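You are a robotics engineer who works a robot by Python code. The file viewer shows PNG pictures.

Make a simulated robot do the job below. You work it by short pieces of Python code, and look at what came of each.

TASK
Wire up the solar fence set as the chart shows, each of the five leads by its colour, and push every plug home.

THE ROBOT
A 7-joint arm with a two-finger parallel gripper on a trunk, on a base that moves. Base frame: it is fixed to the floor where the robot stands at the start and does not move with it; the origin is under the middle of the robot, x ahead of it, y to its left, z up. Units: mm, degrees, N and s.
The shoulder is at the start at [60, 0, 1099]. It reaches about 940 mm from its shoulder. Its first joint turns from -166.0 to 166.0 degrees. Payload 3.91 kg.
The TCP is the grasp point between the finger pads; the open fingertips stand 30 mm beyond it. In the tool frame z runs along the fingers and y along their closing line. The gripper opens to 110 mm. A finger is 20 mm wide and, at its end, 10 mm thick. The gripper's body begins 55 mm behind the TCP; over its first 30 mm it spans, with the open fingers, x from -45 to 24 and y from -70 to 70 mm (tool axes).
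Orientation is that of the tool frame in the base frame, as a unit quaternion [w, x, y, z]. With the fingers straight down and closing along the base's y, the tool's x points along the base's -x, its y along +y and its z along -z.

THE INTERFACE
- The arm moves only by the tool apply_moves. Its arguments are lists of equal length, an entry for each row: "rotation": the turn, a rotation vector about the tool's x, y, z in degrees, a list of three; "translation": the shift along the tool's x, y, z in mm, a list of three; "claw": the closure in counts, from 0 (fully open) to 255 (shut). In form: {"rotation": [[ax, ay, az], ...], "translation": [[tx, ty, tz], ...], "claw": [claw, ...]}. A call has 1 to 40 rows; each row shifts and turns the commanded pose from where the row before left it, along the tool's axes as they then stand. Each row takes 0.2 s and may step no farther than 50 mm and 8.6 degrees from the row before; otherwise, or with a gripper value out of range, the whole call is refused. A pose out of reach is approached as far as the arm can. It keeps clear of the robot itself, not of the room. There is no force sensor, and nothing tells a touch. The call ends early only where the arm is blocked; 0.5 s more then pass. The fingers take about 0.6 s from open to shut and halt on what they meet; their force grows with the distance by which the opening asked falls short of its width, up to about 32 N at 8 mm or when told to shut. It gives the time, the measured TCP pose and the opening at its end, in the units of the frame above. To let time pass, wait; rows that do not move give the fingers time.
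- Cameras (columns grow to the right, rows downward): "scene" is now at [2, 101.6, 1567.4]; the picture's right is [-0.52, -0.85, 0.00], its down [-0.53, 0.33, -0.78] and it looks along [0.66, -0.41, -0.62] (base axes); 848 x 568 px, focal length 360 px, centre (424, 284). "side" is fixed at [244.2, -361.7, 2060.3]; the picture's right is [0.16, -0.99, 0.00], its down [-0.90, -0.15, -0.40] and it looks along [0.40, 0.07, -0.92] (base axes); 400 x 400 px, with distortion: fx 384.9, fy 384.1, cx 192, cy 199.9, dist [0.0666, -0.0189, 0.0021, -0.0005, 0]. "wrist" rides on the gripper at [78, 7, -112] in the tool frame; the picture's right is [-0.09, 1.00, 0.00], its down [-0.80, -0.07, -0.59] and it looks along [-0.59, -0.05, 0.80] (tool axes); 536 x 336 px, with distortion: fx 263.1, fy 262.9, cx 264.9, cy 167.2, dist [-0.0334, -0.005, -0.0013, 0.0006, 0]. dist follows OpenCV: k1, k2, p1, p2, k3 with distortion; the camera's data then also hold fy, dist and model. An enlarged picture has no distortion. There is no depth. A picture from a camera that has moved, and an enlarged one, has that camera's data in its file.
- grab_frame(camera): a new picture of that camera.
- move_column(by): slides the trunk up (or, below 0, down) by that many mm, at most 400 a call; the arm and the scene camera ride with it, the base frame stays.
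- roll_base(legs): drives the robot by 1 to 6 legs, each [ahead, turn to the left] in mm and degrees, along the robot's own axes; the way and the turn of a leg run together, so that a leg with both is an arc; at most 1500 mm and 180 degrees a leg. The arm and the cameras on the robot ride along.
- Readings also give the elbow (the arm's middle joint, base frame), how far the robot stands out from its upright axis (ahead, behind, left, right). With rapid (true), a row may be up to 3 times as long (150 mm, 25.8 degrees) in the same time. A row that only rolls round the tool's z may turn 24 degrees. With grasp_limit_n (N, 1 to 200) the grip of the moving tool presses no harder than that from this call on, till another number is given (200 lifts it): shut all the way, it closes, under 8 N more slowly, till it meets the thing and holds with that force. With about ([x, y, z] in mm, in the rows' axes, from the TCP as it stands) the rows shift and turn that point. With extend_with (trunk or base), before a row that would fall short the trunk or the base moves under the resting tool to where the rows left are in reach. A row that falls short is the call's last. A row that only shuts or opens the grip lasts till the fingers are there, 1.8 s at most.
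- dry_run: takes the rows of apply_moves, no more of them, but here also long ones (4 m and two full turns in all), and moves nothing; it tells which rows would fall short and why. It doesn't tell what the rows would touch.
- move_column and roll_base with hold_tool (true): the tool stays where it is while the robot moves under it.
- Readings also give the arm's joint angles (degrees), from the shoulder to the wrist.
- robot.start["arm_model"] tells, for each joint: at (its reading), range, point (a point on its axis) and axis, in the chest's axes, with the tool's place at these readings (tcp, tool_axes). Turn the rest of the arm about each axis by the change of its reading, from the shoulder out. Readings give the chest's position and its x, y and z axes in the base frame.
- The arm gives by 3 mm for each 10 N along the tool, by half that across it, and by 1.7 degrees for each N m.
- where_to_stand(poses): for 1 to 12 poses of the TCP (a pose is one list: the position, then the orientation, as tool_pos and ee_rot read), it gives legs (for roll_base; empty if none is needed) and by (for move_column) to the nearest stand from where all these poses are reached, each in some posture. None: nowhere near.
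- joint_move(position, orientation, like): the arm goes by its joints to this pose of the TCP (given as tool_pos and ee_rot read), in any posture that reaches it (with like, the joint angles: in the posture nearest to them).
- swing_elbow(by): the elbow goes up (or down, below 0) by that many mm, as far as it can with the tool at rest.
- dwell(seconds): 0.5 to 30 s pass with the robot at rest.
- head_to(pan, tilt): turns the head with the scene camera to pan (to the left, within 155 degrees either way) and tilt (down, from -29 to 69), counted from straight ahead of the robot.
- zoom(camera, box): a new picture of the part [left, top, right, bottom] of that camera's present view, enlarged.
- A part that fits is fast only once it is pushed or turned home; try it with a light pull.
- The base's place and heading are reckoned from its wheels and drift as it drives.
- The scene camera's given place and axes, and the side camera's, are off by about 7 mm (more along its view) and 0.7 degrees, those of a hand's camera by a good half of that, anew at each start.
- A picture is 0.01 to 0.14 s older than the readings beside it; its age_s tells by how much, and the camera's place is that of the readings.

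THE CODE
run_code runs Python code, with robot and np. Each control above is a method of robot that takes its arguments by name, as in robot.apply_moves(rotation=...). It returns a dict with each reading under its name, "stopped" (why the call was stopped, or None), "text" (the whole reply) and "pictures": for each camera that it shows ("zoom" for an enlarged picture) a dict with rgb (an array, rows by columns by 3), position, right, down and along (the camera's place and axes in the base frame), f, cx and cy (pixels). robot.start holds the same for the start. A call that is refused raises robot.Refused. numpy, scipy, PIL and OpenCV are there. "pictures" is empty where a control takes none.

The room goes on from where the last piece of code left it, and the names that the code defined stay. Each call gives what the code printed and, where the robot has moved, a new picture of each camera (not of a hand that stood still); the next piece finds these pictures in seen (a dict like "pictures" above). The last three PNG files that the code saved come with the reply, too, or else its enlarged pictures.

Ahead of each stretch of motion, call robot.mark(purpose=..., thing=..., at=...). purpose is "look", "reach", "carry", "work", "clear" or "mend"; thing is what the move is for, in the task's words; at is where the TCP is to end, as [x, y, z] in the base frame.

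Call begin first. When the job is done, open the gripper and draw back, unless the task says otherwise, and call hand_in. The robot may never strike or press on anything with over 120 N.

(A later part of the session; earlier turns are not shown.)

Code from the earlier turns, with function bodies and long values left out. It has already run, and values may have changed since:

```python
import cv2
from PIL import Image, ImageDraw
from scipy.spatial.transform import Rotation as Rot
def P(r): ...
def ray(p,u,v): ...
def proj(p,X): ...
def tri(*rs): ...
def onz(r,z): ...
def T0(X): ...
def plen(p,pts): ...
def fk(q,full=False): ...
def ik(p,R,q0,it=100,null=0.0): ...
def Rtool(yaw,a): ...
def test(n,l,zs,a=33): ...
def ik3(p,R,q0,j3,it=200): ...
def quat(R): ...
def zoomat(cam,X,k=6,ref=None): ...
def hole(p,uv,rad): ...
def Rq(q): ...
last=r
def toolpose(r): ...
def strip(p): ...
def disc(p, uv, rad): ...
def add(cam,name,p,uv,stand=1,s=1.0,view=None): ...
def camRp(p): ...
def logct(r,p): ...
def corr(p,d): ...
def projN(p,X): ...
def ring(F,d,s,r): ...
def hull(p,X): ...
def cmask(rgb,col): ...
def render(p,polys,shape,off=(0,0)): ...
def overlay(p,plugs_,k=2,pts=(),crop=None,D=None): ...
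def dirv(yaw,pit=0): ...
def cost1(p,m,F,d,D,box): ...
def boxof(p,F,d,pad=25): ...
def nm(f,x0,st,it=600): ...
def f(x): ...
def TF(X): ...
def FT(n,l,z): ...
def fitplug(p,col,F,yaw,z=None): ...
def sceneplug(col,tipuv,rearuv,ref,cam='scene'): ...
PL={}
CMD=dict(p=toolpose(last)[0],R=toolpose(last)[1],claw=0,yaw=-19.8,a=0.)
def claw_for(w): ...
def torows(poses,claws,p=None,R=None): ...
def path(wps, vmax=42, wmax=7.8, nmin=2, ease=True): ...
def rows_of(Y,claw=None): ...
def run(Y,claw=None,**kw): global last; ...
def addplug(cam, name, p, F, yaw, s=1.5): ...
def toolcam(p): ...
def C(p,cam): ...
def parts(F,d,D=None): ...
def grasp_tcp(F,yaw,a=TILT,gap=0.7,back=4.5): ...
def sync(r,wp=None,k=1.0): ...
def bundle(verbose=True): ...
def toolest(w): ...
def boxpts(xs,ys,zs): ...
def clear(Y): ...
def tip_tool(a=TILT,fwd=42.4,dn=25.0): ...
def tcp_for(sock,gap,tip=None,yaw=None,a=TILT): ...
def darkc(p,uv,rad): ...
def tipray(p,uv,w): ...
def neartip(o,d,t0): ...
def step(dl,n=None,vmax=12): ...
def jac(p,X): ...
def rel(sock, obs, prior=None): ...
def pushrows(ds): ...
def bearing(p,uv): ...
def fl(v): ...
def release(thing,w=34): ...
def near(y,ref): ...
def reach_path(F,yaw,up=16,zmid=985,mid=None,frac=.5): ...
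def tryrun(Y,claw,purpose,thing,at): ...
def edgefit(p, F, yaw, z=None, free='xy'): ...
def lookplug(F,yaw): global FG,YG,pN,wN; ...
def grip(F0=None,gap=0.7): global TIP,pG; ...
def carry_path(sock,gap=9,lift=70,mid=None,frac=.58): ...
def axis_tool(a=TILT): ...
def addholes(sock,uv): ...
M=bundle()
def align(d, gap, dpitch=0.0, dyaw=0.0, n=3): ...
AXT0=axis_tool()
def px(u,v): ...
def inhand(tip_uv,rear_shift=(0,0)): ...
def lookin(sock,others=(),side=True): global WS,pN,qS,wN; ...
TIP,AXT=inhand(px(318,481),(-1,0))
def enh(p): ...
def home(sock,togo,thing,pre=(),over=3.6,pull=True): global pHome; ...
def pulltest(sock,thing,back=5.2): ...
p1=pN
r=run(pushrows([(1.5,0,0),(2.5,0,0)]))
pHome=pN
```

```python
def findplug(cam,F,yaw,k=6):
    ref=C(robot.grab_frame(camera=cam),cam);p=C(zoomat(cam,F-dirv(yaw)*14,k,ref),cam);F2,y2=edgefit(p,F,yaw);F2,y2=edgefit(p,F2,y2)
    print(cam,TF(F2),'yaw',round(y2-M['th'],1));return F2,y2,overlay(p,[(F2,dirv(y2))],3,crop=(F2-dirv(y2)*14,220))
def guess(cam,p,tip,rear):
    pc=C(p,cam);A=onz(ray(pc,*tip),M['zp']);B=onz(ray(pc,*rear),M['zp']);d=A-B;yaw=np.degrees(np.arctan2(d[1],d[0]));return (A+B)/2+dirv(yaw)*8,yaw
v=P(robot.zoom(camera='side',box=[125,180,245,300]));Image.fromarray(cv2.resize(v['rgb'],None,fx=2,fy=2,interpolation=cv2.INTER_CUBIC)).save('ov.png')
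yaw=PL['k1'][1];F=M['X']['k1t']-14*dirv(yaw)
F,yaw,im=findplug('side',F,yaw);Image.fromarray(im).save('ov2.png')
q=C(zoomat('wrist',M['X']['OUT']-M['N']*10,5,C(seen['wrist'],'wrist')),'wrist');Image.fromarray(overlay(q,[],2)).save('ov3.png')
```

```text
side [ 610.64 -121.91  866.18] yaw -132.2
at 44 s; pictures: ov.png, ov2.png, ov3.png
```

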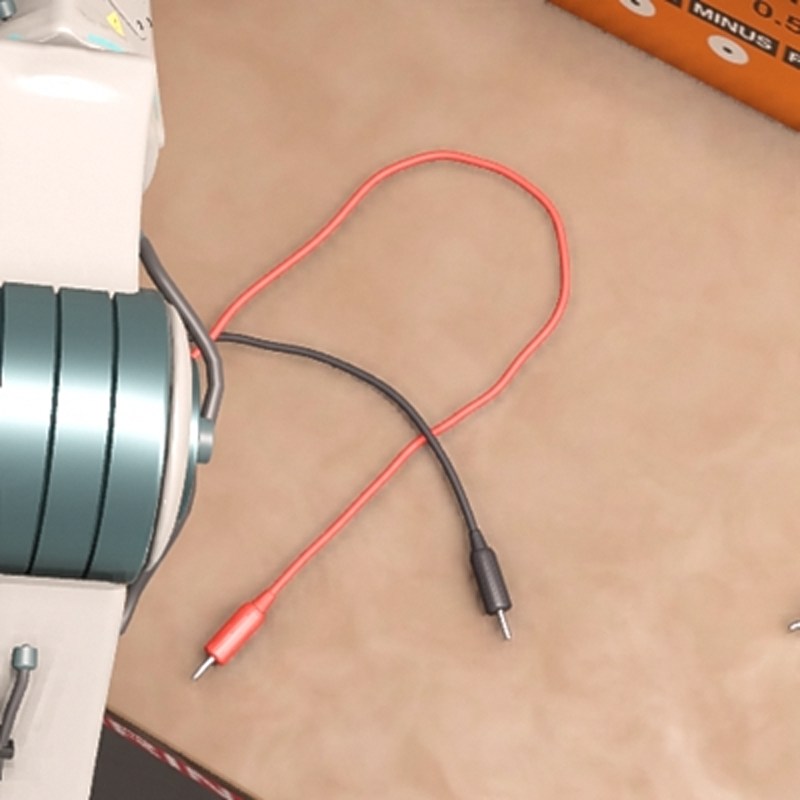

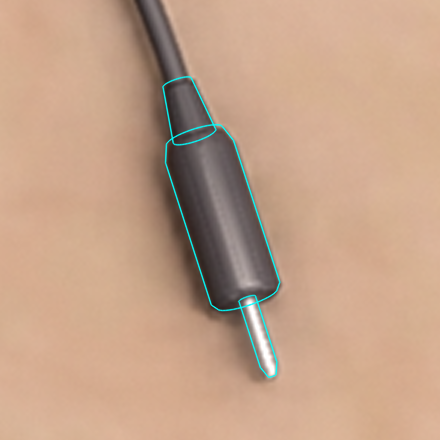

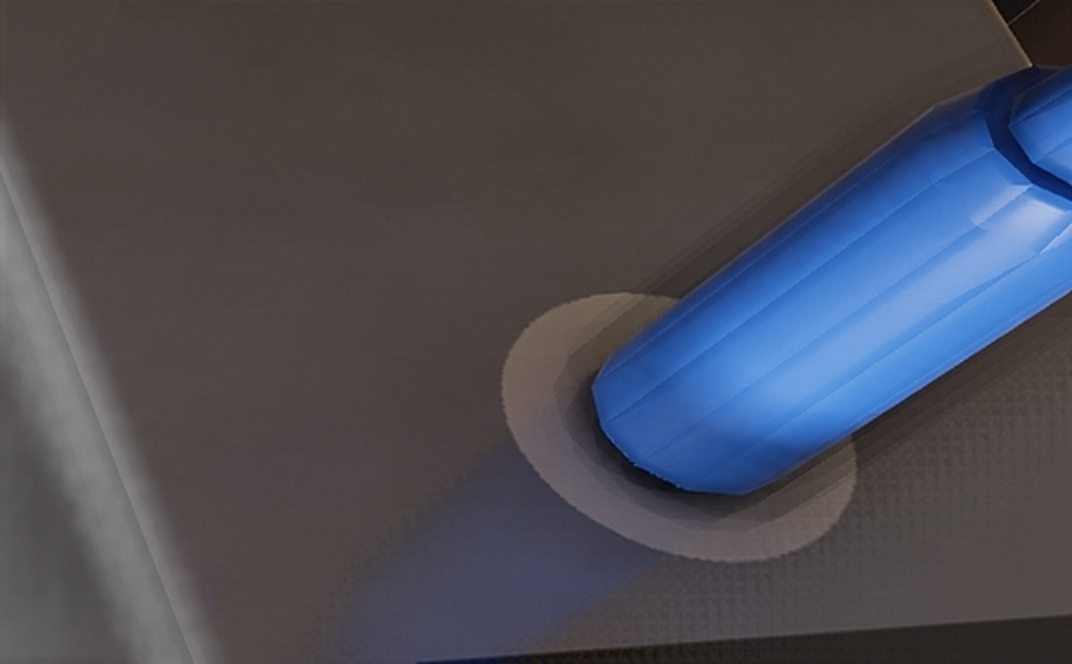

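```python
AXT=AXT0
release('black plug in the battery MINUS')
Y=reach_path(F,yaw,mid=FT(735,50,0),zmid=980)
r=tryrun(Y,claw_for(34),'reach','black lead, second plug',grasp_tcp(F,yaw))
if r:
    lookplug(F,yaw)
    q=C(zoomat('scene',M['X']['BMIN']-M['N']*15,6,C(robot.grab_frame(camera='scene'),'scene')),'scene')
    i1=overlay(q,[(M['X']['BMIN'],M['N'])],3,crop=(M['X']['BMIN']-M['N']*15,250))
    q=C(zoomat('side',M['X']['BMIN']-M['N']*15,6,C(robot.grab_frame(camera='side'),'side')),'side')
    i2=overlay(q,[(M['X']['BMIN'],M['N'])],4,crop=(M['X']['BMIN']-M['N']*15,250));i3=overlay(q,[],4,crop=(M['X']['BMIN']-M['N']*15,250))
    Image.fromarray(np.hstack([i1,i2,i3])).save('ov2.png')
```

```text
t 45.5 stopped None | off(n,l,z) [ 1.73 -0.45  2.72] rot [0.22 0.16 0.01] | w 34.3 | q [-11.6, 38.3, 25.2, 79.4, -41.8, 45.7, 53.5] chest z 979.0
gap to fronts, over table: {'fing': (27, 17), 'motor': (38, 80), 'body': (54, 77), 'cam': (127, 68), 'wrist': (71, 128)}
19 rows: every row is in reach
t 49.8 stopped None | off(n,l,z) [-0.77 -0.3   1.03] rot [-0.2   0.2  -0.16] | w 34.3 | q [-12.1, 26.3, -6.8, 109.7, -19.5, 71.1, 149.1] chest z 979.7
tool-CMD [-1.35  0.59  1.82] | plug shift along, across 2.8 0.6 yaw -0.6
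at 50 s; pictures: scene, wrist, side, ov.png, ov2.png
```

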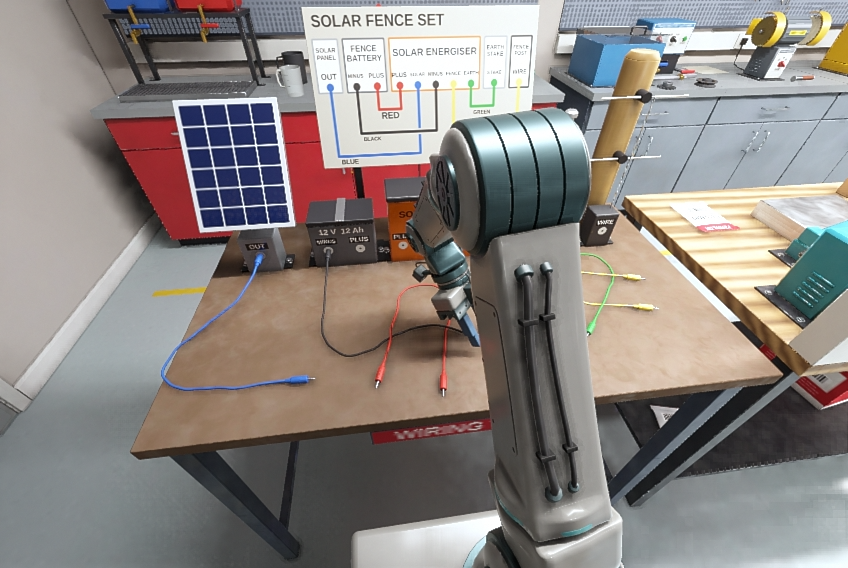

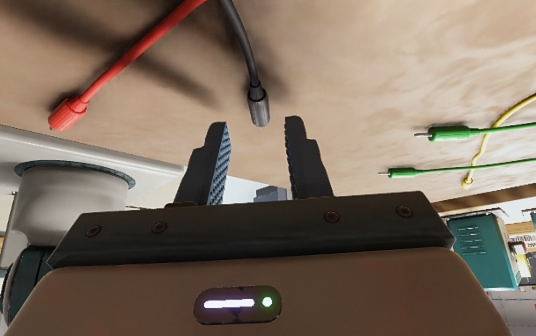

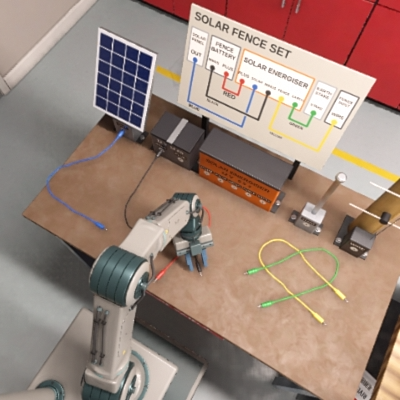

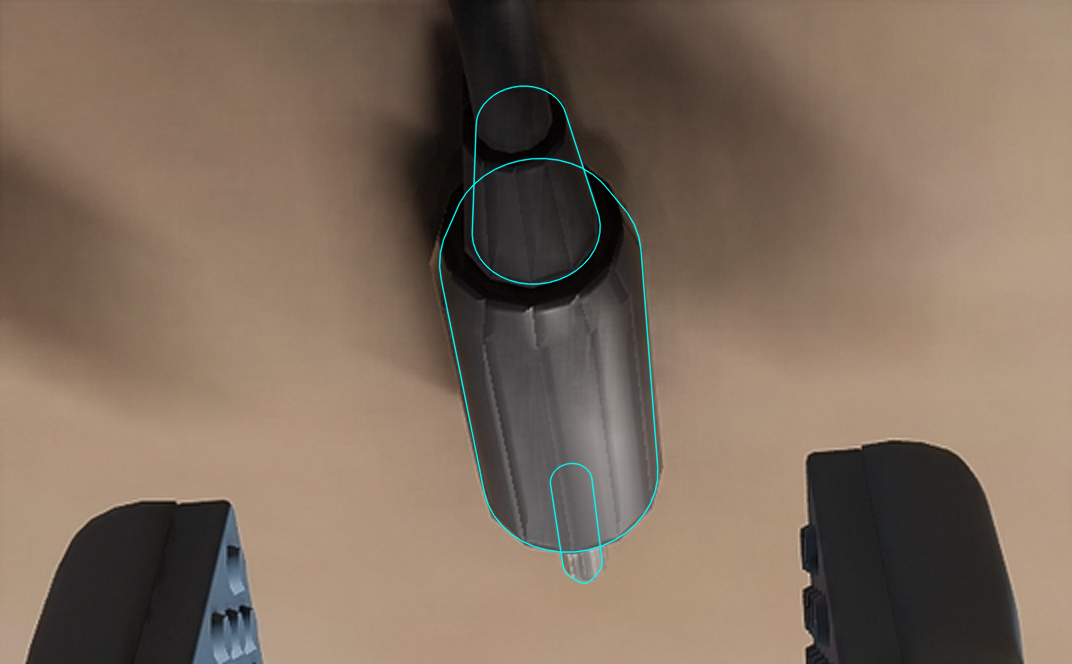

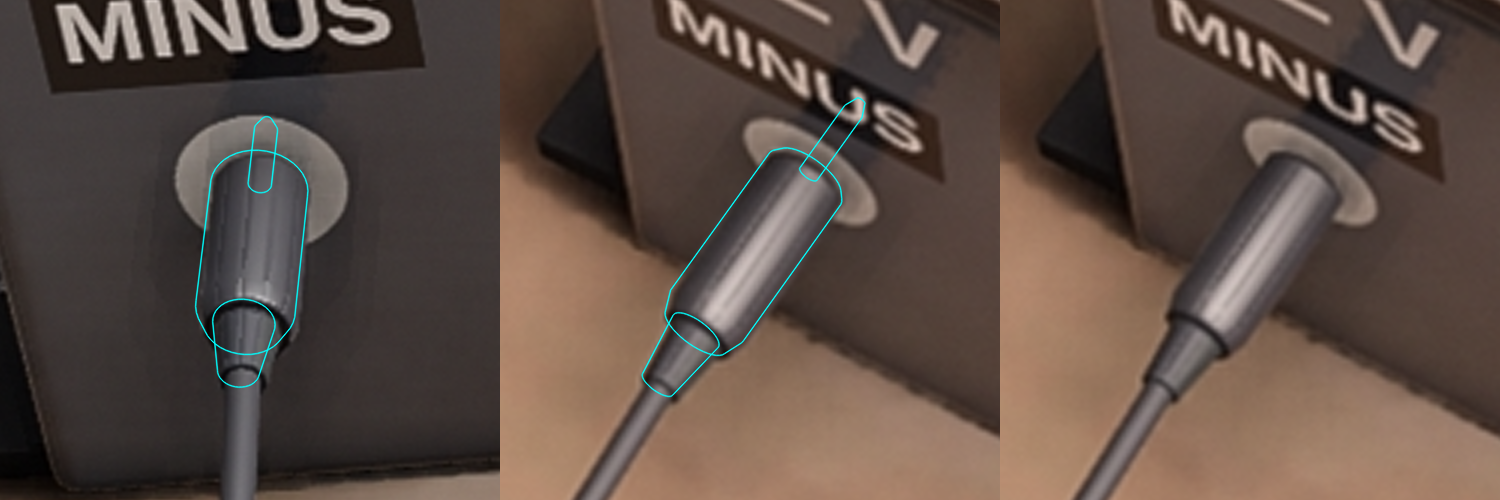

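```python
r=grip(F,gap=0.3)
```

```text
dz -0.81 to go along, across, z 0.9 2.4 -17.4
t 51.9 stopped None | off(n,l,z) [ 0.8  -0.74  0.53] rot [ 0.06  0.31 -0.33] | w 11.0 | q [-11.8, 28.3, -7.0, 109.6, -19.2, 69.3, 149.5] chest z 979.7
at 52 s; pictures: scene, wrist, side, ov.png
```

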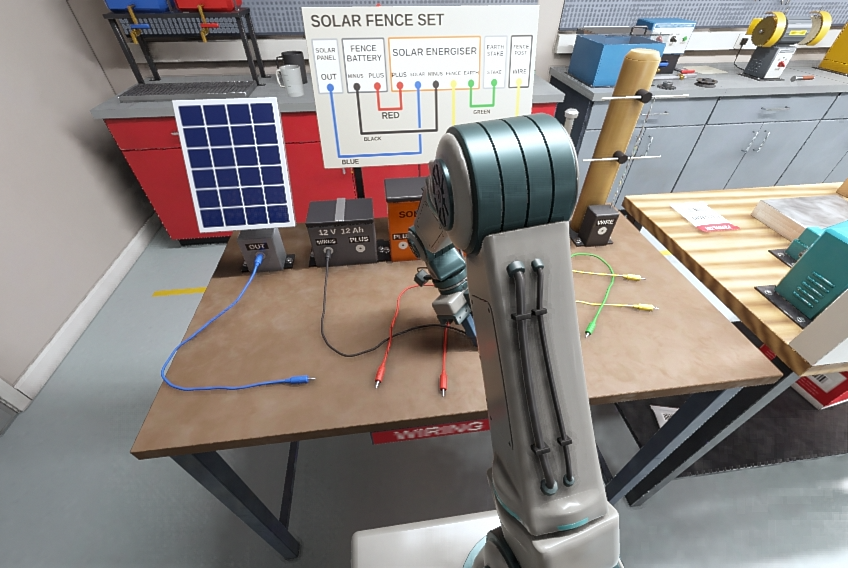

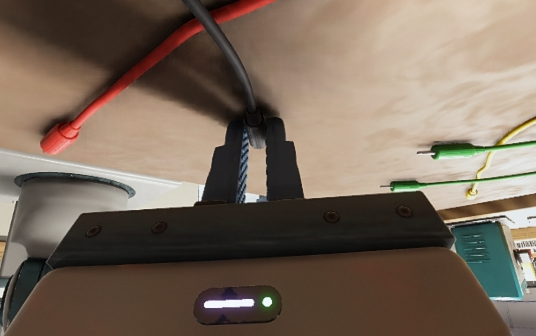

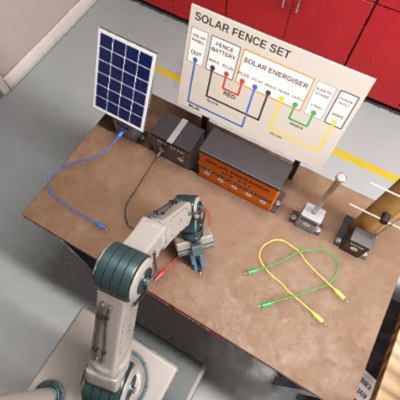

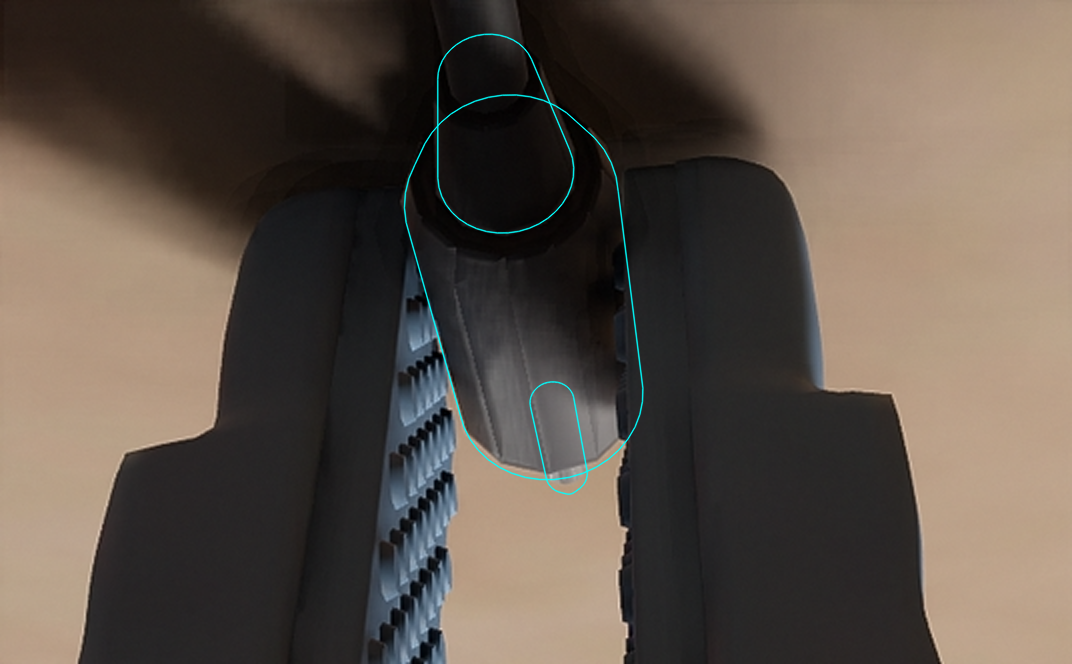

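```python
AXT=AXT0
Y=carry_path('EMIN',gap=8,mid=FT(725,-112,0),lift=60,frac=.6)
r=tryrun(Y,None,'carry','black lead, second plug, to the energiser MINUS',tcp_for('EMIN',-14))
if r: lookin('EMIN',['ESOL','EFEN','EPLUS','EEAR'])
```

```text
gap to fronts, over table: {'fing': (26, 12), 'motor': (43, 75), 'body': (59, 72), 'cam': (128, 63), 'wrist': (79, 123)}
21 rows: every row is in reach
t 56.7 stopped None | off(n,l,z) [ 2.83 -1.44  0.32] rot [-0.02 -0.07 -0.22] | w 11.8 | q [21.2, 29.4, 26.0, 101.9, -34.9, 20.9, 28.3] chest z 979.4
tool-CMD [ 0.39 -0.97  1.07] hole - tip [ 7.59  1.16 -1.11]
px hole [346.47 455.  ] px tip [318.63 423.86]
at 57 s; pictures: scene, wrist, side, ov.png, ov3.png
```

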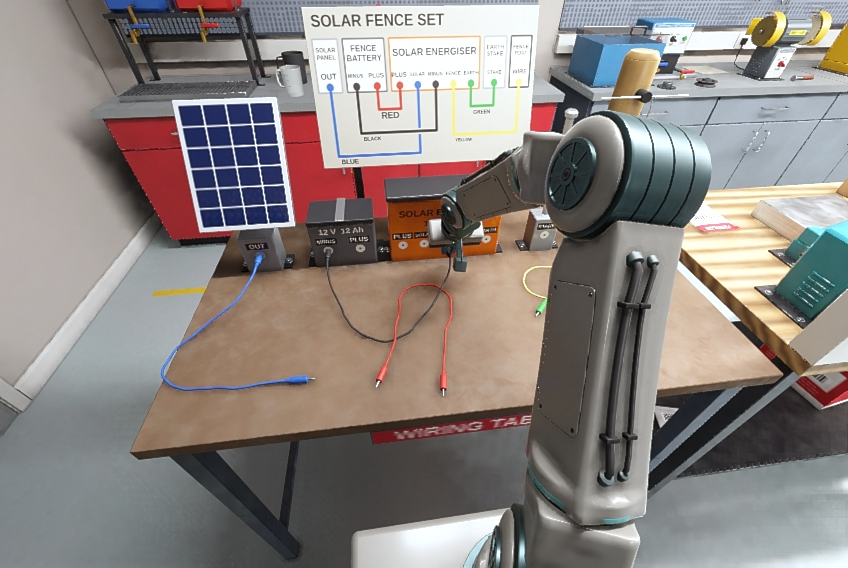

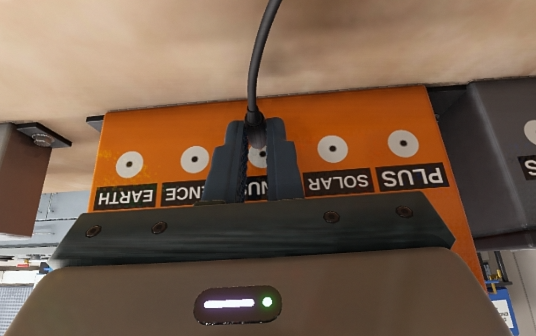

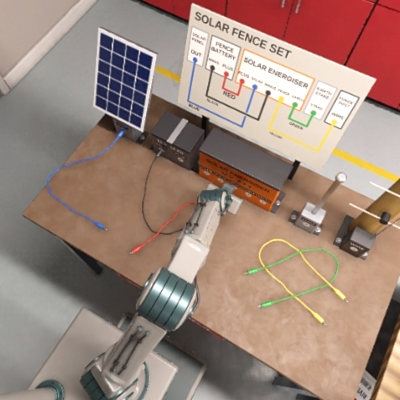

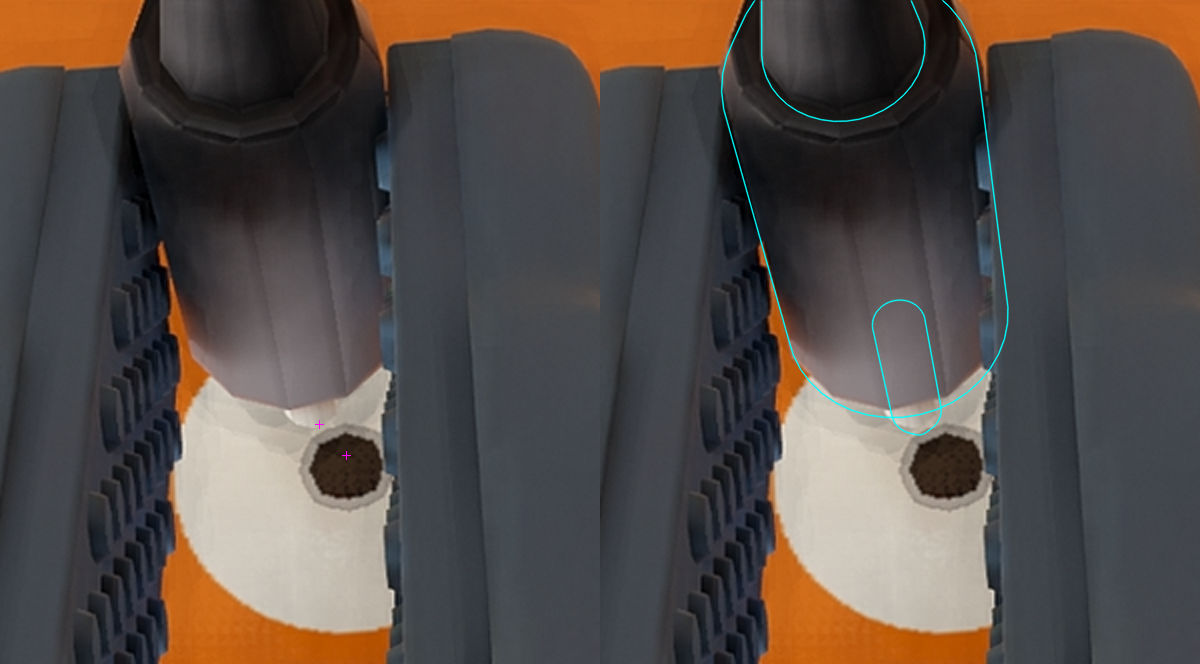

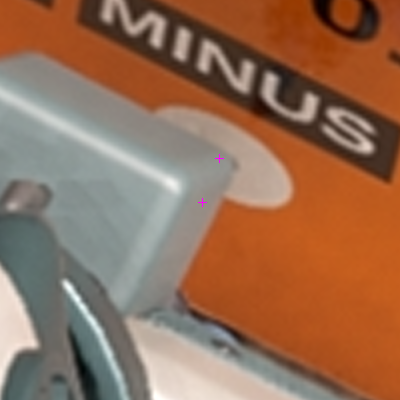

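```python
def solve(sock,hole,tip,rear_bottom,rear_x=0,verbose=False):
    global M,TIP,AXT
    addholes(sock,px(*hole) if hole is not None else None);M=bundle(verbose)
    TIP,AXT=inhand(px(*tip),(rear_x/2,(rear_bottom-110)/2))
    te,Re=toolest(pN);d=TF(M['X'][sock]-te-Re@TIP);print('hole - tip',d,'| V',M['V'][tuple(pN['raw']['position'])])
    Image.fromarray(overlay(C(pN,'wrist'),[(te+Re@(TIP-14*AXT),Re@AXT)],2,pts=[M['X'][sock]])[:,236:836]).save('ov.png')
    CMD['p']=te.copy()
    return d
d=solve('EMIN',(346,467),(315,418),106,0,True)
```

```text
ESOL [0.02 6.59]
EFEN [1.13 5.23]
EPLUS [-0.42  6.71]
EEAR [1.9  4.37]
cost 27.1 237
wrist [ 2.95  0.02 -5.14 -0.2   0.63  0.05] | scene [ 0.76  7.25  6.81 -0.34 -0.1  -0.38] | th -20.4 | n 899.49 | z 911.88 | l [ 354.23  197.77  121.84   18.97  -32.96  -84.9  -136.81 -188.77 -339.71 -494.65] | zp 866.28 | fw 9.66 | fz 29.36
sigma wrist [0.29 0.49 0.48 0.11 0.08 0.06] th n z [0.11 0.58 0.61] l 1.6829511793135419 zp 0.5626442555214168
tip [-21.91  -0.19  43.94] plug pitch 0.3 yaw -0.6
hole - tip [ 8.22  1.28 -0.18] | V [-0.03 -0.36 -0.11  0.04 -0.01 -0.05]
at 57 s; pictures: ov.png
```

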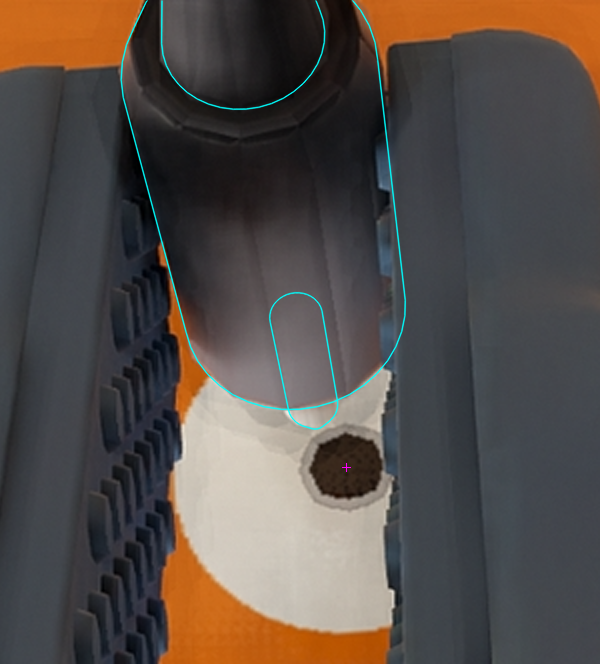

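```python
def enter(sock,d,thing,depth=4.5,dpitch=0.,dyaw=0.):
    Y=align(d,2.0,dpitch,dyaw,n=2 if abs(dpitch)<2 else 3);e=Y[-1]
    Y=np.vstack([Y]+[e+np.r_[M['N']*s,0,0] for s in(2.0,2+depth*.55,2+depth)])
    robot.mark(purpose='work',thing='push home: '+thing,at=fl(e[:3]+M['N']*16))
    r=run(Y);lookin(sock,side=False);free=((toolest(pN)[0]+toolpose(r)[0])/2-CMD['p'])@M['N'];print('lag',round(free,1))
enter('EMIN',d,'black plug in the energiser MINUS',dyaw=0.5)
```

```text
t 58.0 stopped None | off(n,l,z) [1.3  0.06 2.41] rot [ 0.11  0.42 -0.46] | w 11.8 | q [21.4, 31.2, 26.9, 98.9, -34.3, 22.9, 26.7] chest z 979.4
tool-CMD [-0.45  0.26  0.75] hole - tip [-3.86 -0.17 -0.44]
px hole [306.62 385.72] px tip [315. 419.]
lag 0.4
at 58 s; pictures: scene, wrist, side, ov.png
```

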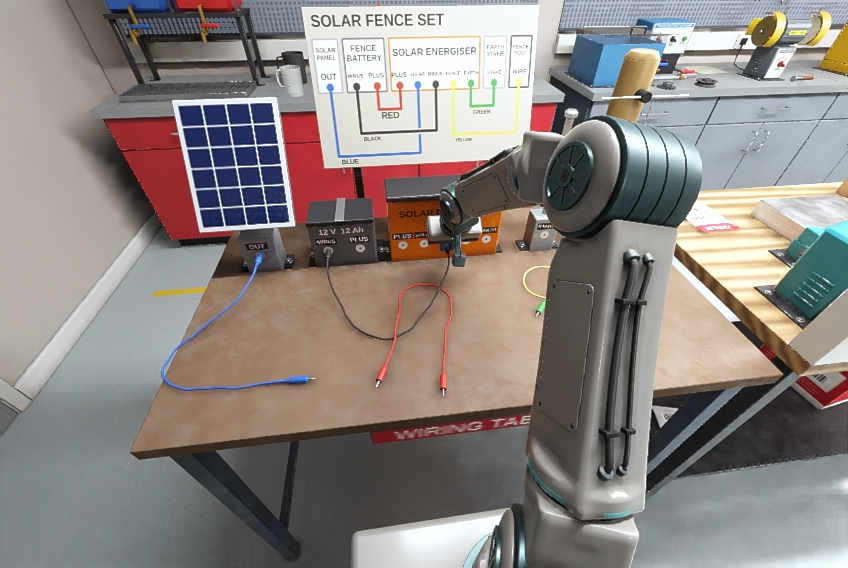

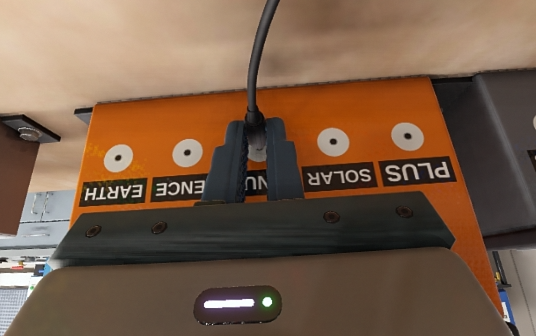

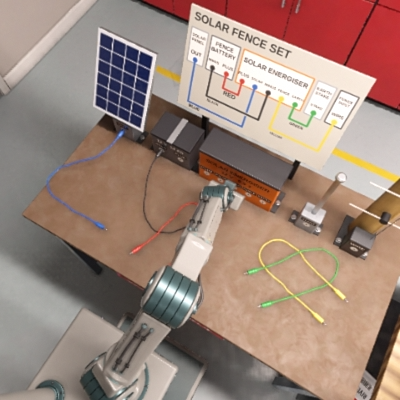

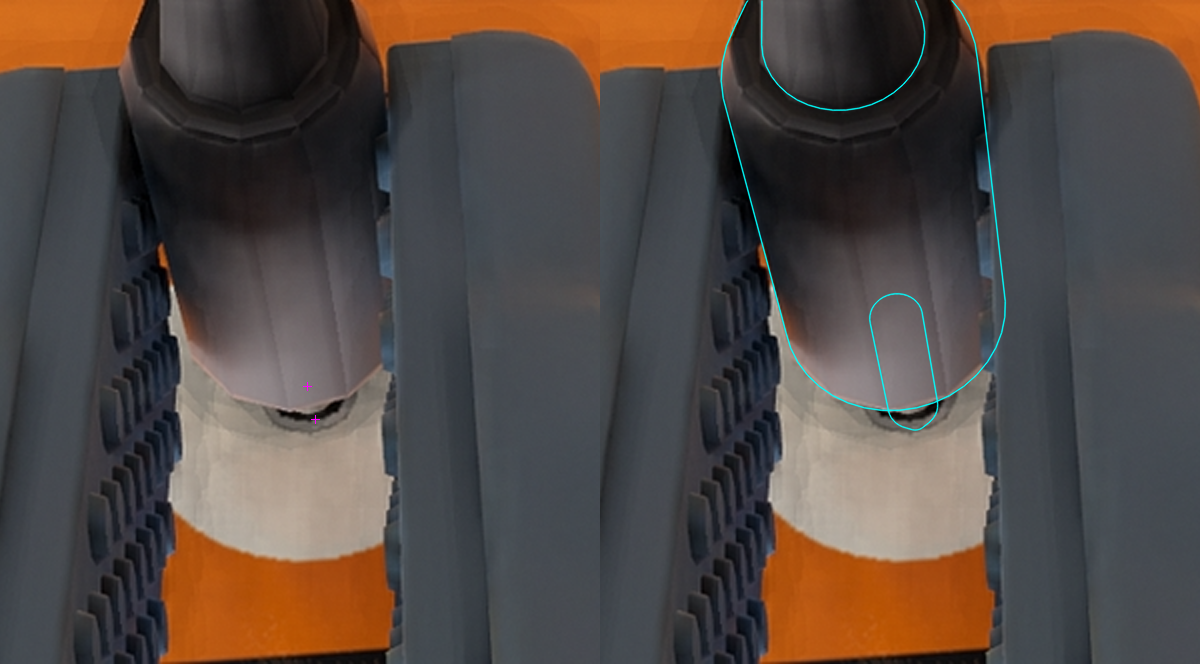

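```python
lag=home('EMIN',10,'black plug in the energiser MINUS',over=4.0)
```

```text
t 59.3 stopped None | off(n,l,z) [-3.06 -0.63  1.41] rot [ 0.18  0.77 -0.46] | w 11.8 | q [21.1, 32.9, 27.2, 96.0, -33.9, 24.8, 25.8] chest z 979.7
tool-CMD [-4.   -1.19  1.58] hole - tip [-14.16   1.29  -1.  ]
px hole [316.62 296.52] px tip [315. 419.]
lag -3.5
at 59 s; pictures: scene, wrist, side, ov.png
```

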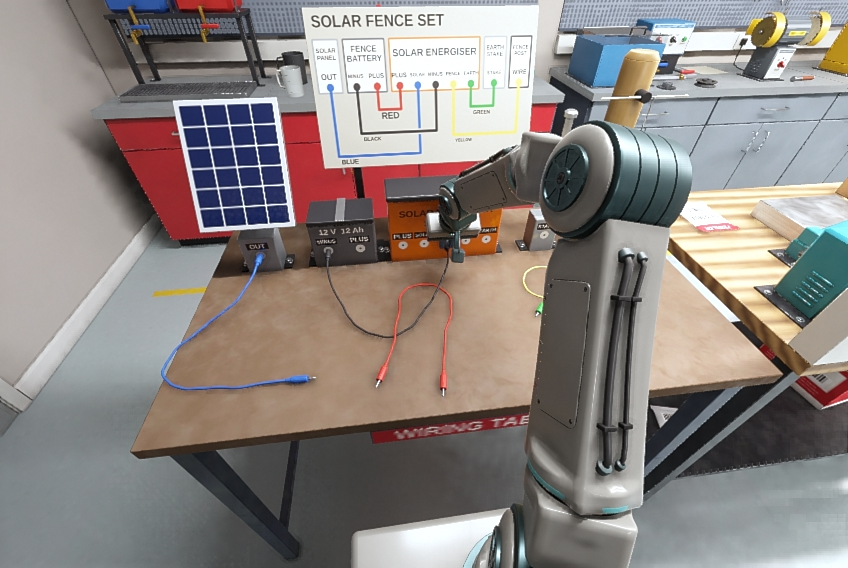

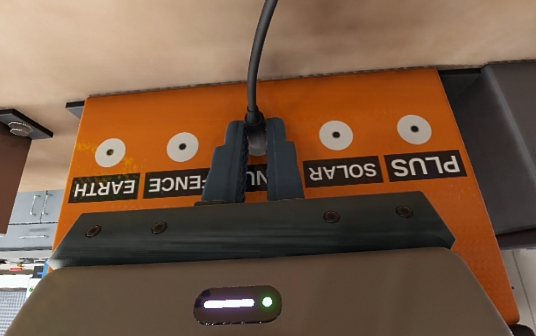

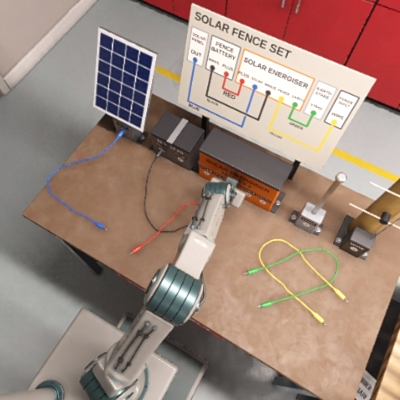

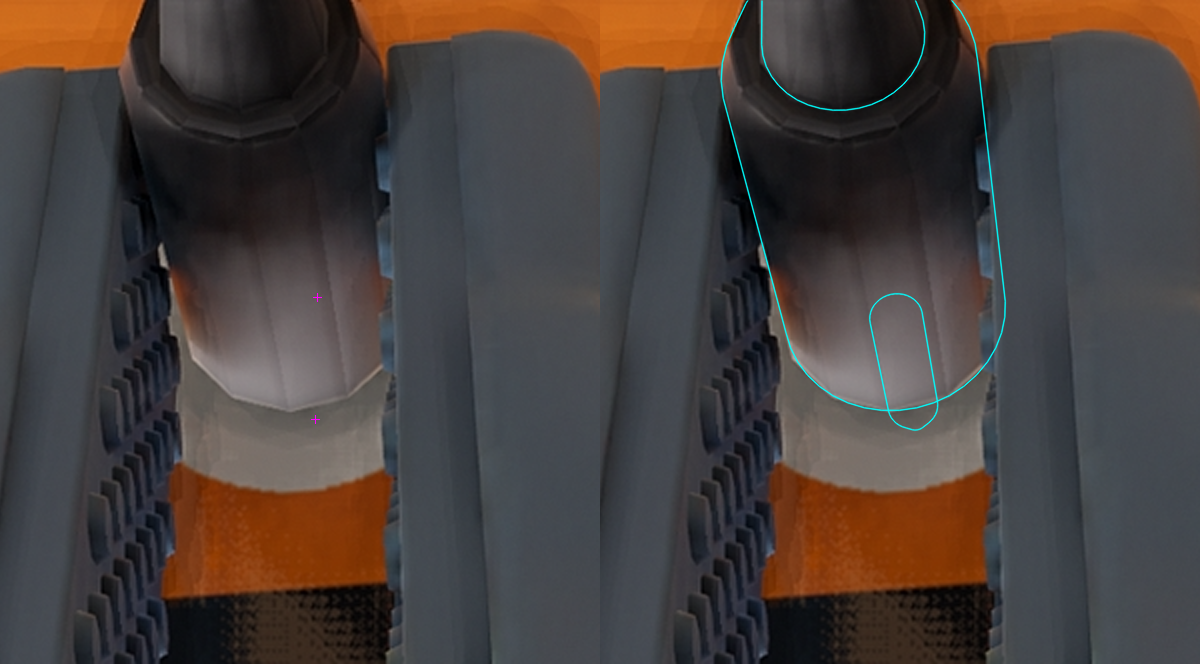

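```python
pulltest('EMIN','black plug in the energiser MINUS',5.4)
s=P(robot.grab_frame(camera='scene'))
F1,y1,i1=findplug('scene',*guess('scene',s,(376,388),(383,367)));F2,y2,i2=findplug('scene',*guess('scene',s,(443,396),(444,374)))
v=P(robot.zoom(camera='scene',box=[290,235,540,402]));Image.fromarray(v['rgb']).save('ov3.png')
Image.fromarray(np.hstack([i1,i2])).save('ov.png')
```

```text
t 60.0 stopped None | off(n,l,z) [ 2.15 -0.7   1.11] rot [ 0.19  0.4  -0.32] | w 11.8 | q [21.0, 32.5, 26.9, 96.7, -34.1, 23.9, 26.1] chest z 979.1
tool-CMD [3.1  0.61 1.61] hole - tip [-16.02  -0.6   -1.31]
px hole [280.69 280.58] px tip [315. 419.]
lag 2.6
scene [558.89  91.6  866.28] yaw 157.4
scene [524.9  -19.22 866.28] yaw 168.9
at 60 s; pictures: scene, wrist, side, ov2.png, ov3.png, ov.png
```

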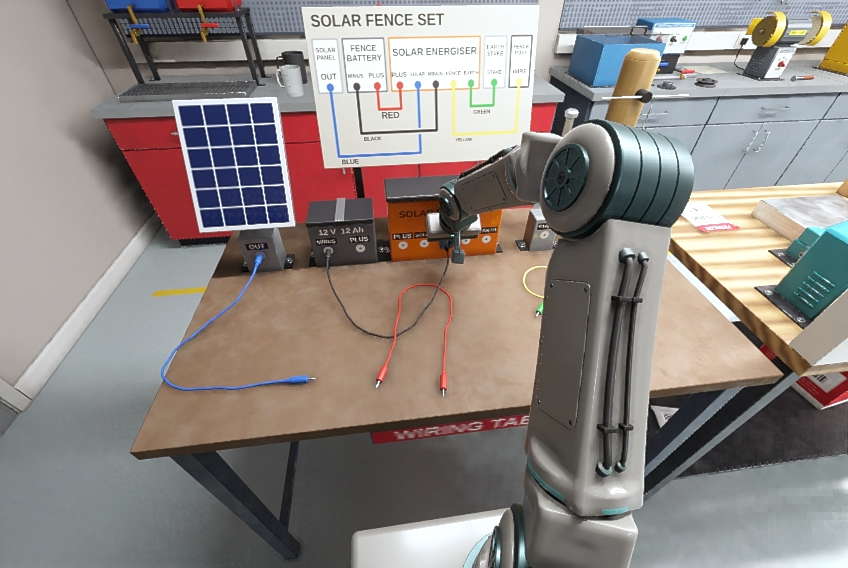

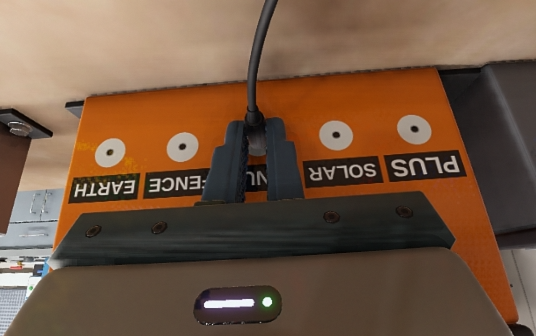

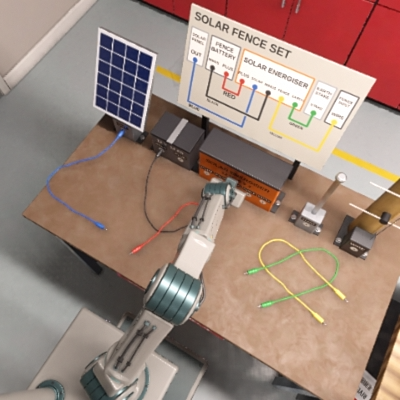

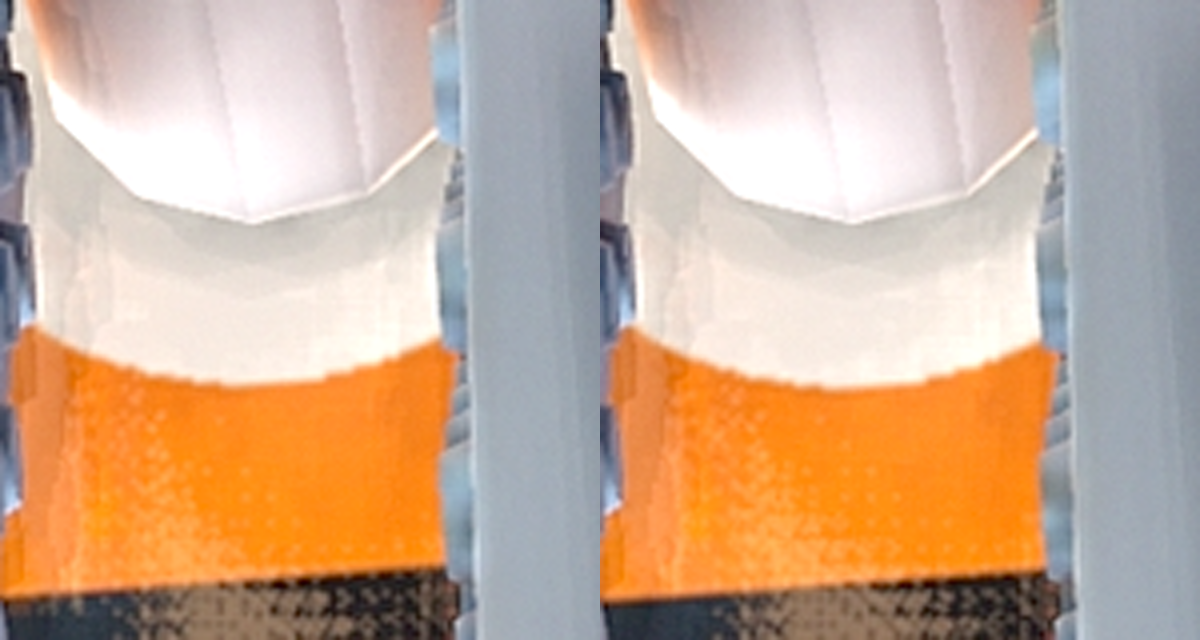

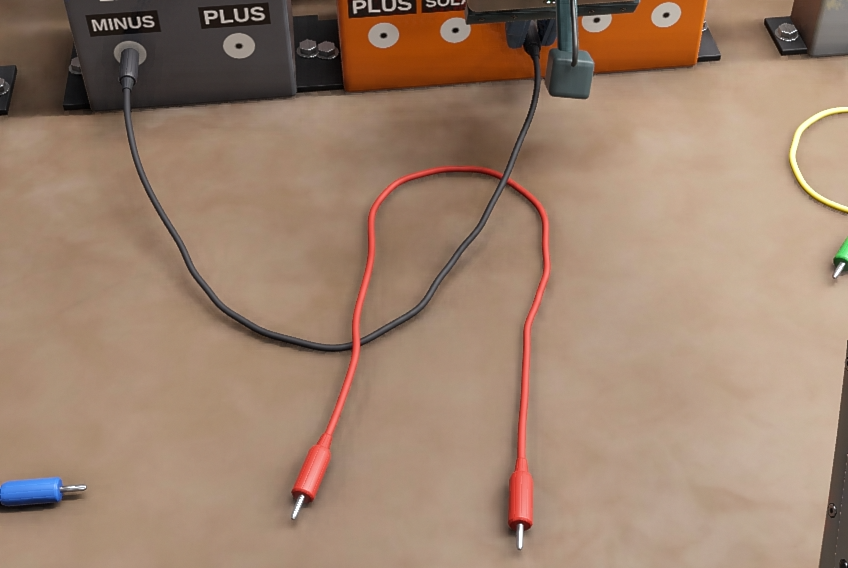

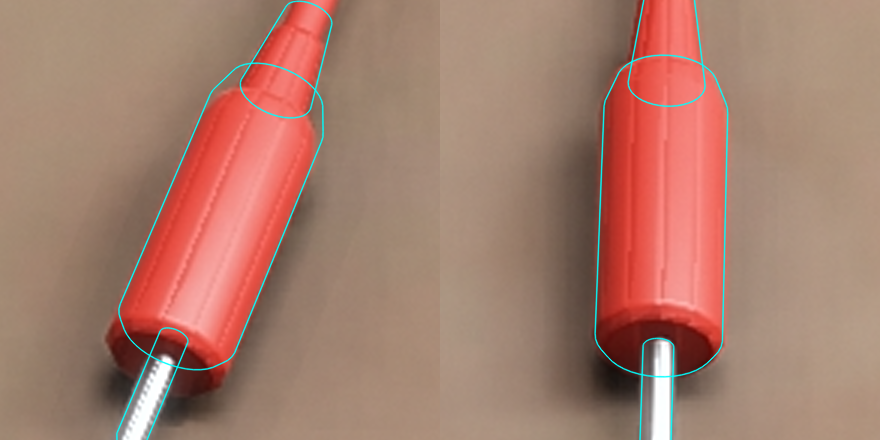

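```python
def findplug(cam,col,F,yaw,k=6):
    ref=C(robot.grab_frame(camera=cam),cam);p=C(zoomat(cam,F-dirv(yaw)*14,k,ref),cam)
    if col!='k': F,yaw=fitplug(p,col,F,yaw)
    F2,y2=edgefit(p,F,yaw)
    print(cam,TF(F2),'yaw',round(y2-M['th'],1));return F2,y2,overlay(p,[(F2,dirv(y2))],2 if cam=='scene' else 3,crop=(F2-dirv(y2)*12,200))
F,yaw,im=findplug('scene','r',F1,y1);Image.fromarray(im).save('ov2.png')
AXT=AXT0
release('black plug in the energiser MINUS')
CMD['p']+=FT(0.5,-0.3,1.4)
Y=reach_path(F,yaw,mid=FT(700,-10,0),zmid=980)
r=tryrun(Y,claw_for(34),'reach','red lead, first plug',grasp_tcp(F,yaw))
if r: lookplug(F,yaw)
```

```text
scene [558.84  91.62 866.28] yaw 157.5
t 61.5 stopped None | off(n,l,z) [ 2.1  -0.79  1.71] rot [ 0.11  0.16 -0.22] | w 33.6 | q [24.0, 27.6, 29.7, 99.7, -31.1, 25.5, 23.9] chest z 979.1
gap to fronts, over table: {'fing': (31, 17), 'motor': (48, 80), 'body': (62, 77), 'cam': (150, 68), 'wrist': (85, 128)}
22 rows: every row is in reach
t 66.2 stopped None | off(n,l,z) [ 0.37  1.65 -0.27] rot [ 0.36  0.1  -0.23] | w 33.6 | q [40.2, 66.5, 87.1, 110.5, -34.9, 80.7, -95.3] chest z 978.6
tool-CMD [1.5  0.52 0.6 ] | plug shift along, across 4.8 0.5 yaw -0.6
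at 66 s; pictures: scene, wrist, side, ov2.png, ov.png
```

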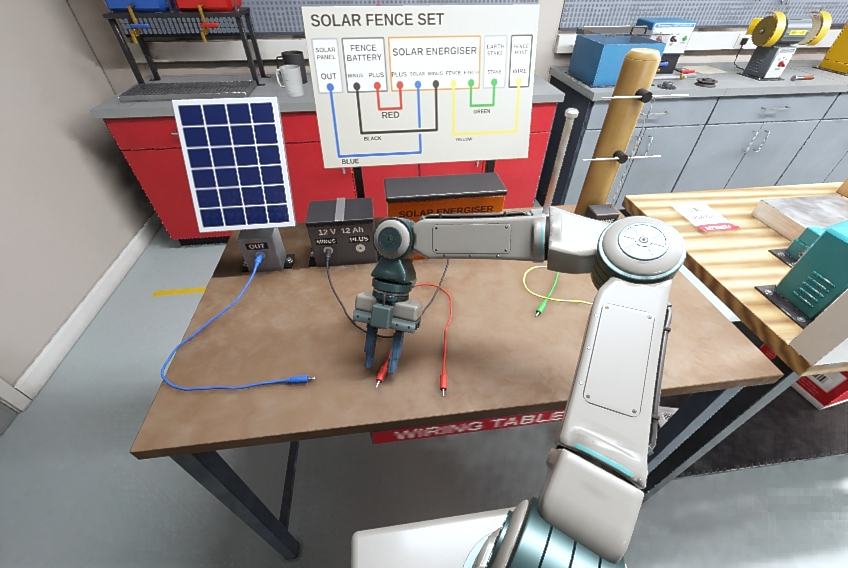

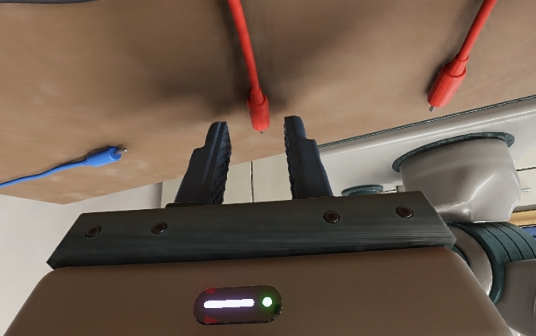

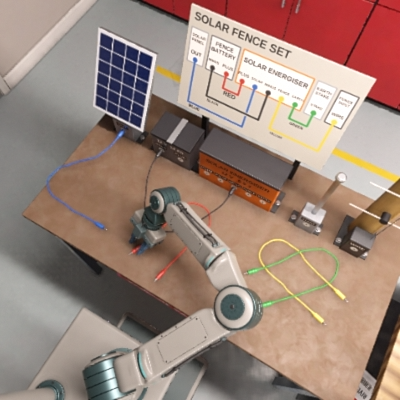

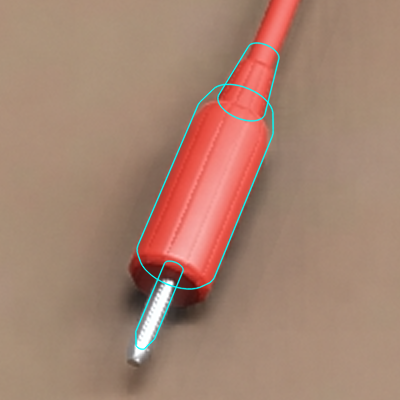

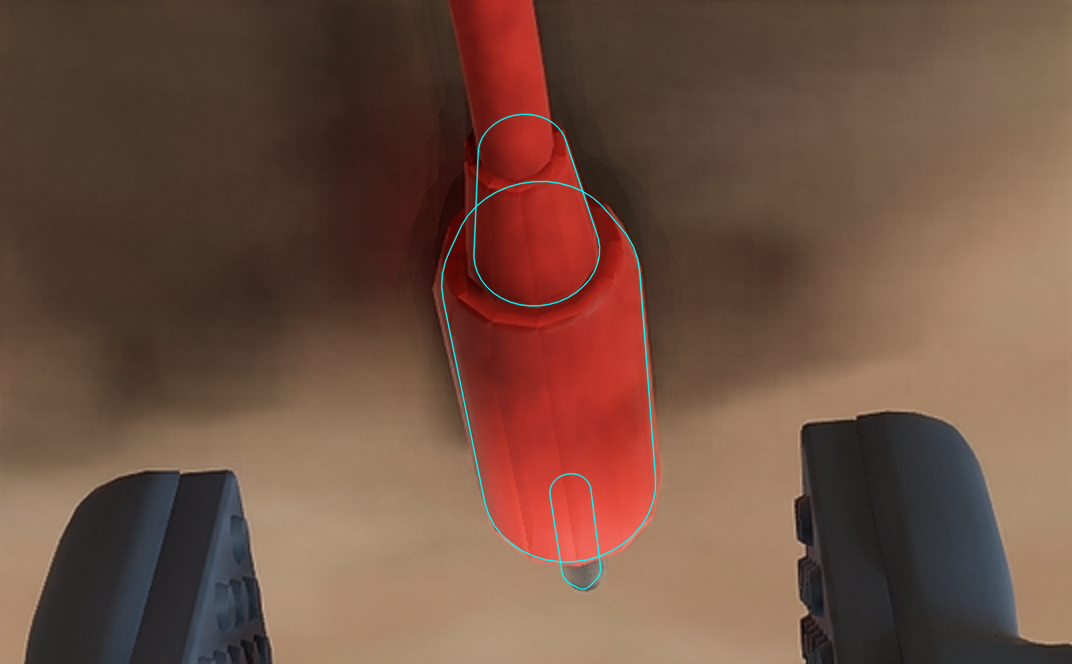

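```python
r=grip(F+3.5*dirv(yaw),gap=0.3)
print(r['elbow'],TF(np.array(r['elbow'])))
def chest(r): return np.array(r['chest position']),np.array(r['chest axes']).T
def simarm(Y,q0=None,p0=None,show=True,null=0.0):
    c,A=chest(last);q=np.array(last['joint angles'] if q0 is None else q0,float);out=[];el=[]
    for y in Y:
        p=A.T@(y[:3]-c);R=A.T@Rtool(y[3],y[4])
        pa,Ra=fk(q)
        for s in(.25,.5,.75,1):
            q,e=ik(pa+(p-pa)*s,Rot.from_rotvec(Rot.from_matrix(R@Ra.T).as_rotvec()*s).as_matrix()@Ra,q,it=6)
        out.append(q.copy());el.append(TF(c+A@fk(q,True)[2][3]))
    out=np.array(out);el=np.array(el)
    if show:
        for i in list(range(0,len(Y),5))+[len(Y)-1]: print(i,np.round(out[i]),'elbow',np.round(el[i]))
    return out,el
Yprev=Y
_=simarm(Yprev,[24.0,27.6,29.7,99.7,-31.1,25.5,23.9])
Y=carry_path('EPLUS',gap=8,mid=FT(735,95,0),lift=60,frac=.58);print('carry');_=simarm(Y);clear(Y)
```

```text
dz -0.54 to go along, across, z 5.1 1.9 -16.5
t 68.2 stopped None | off(n,l,z) [-1.22  0.47 -0.77] rot [ 0.38  0.28 -0.23] | w 11.6 | q [40.5, 68.0, 86.1, 112.5, -36.7, 78.6, -94.0] chest z 980.1
[401.1, -442.5, 1119.7] [ 530.19 -274.92 1119.7 ]
0 [ 27.  27.  33. 101. -30.  24.  19.] elbow [ 424. -149. 1304.]
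5 [ 58.  34.  69. 110. -22.  31. -25.] elbow [ 385. -248. 1286.]
10 [ 64.  48.  86. 111. -24.  50. -54.] elbow [ 397. -315. 1230.]
15 [ 55.  57.  91. 113. -26.  66. -73.] elbow [ 449. -313. 1190.]
20 [ 41.  65.  88. 111. -34.  80. -94.] elbow [ 521. -273. 1139.]
21 [ 40.  66.  87. 111. -35.  81. -95.] elbow [ 527. -271. 1131.]
carry
0 [ 41.  67.  87. 112. -36.  79. -93.] elbow [ 525. -276. 1128.]
5 [ 48.  59.  88. 113. -30.  63. -71.] elbow [ 482. -294. 1173.]
10 [ 47.  49.  80. 110. -28.  44. -46.] elbow [ 464. -263. 1222.]
15 [ 39.  34.  62. 111. -26.  25. -16.] elbow [ 434. -191. 1286.]
20 [ 12.  25.  27. 109. -30.  18.  23.] elbow [ 425.  -99. 1311.]
23 [  0.  29.  14. 100. -34.  22.  39.] elbow [ 451.  -66. 1295.]
gap to fronts, over table: {'fing': (26, 12), 'motor': (43, 75), 'body': (59, 72), 'cam': (146, 63), 'wrist': (79, 123)}
at 68 s; pictures: scene, wrist, side, ov.png
```

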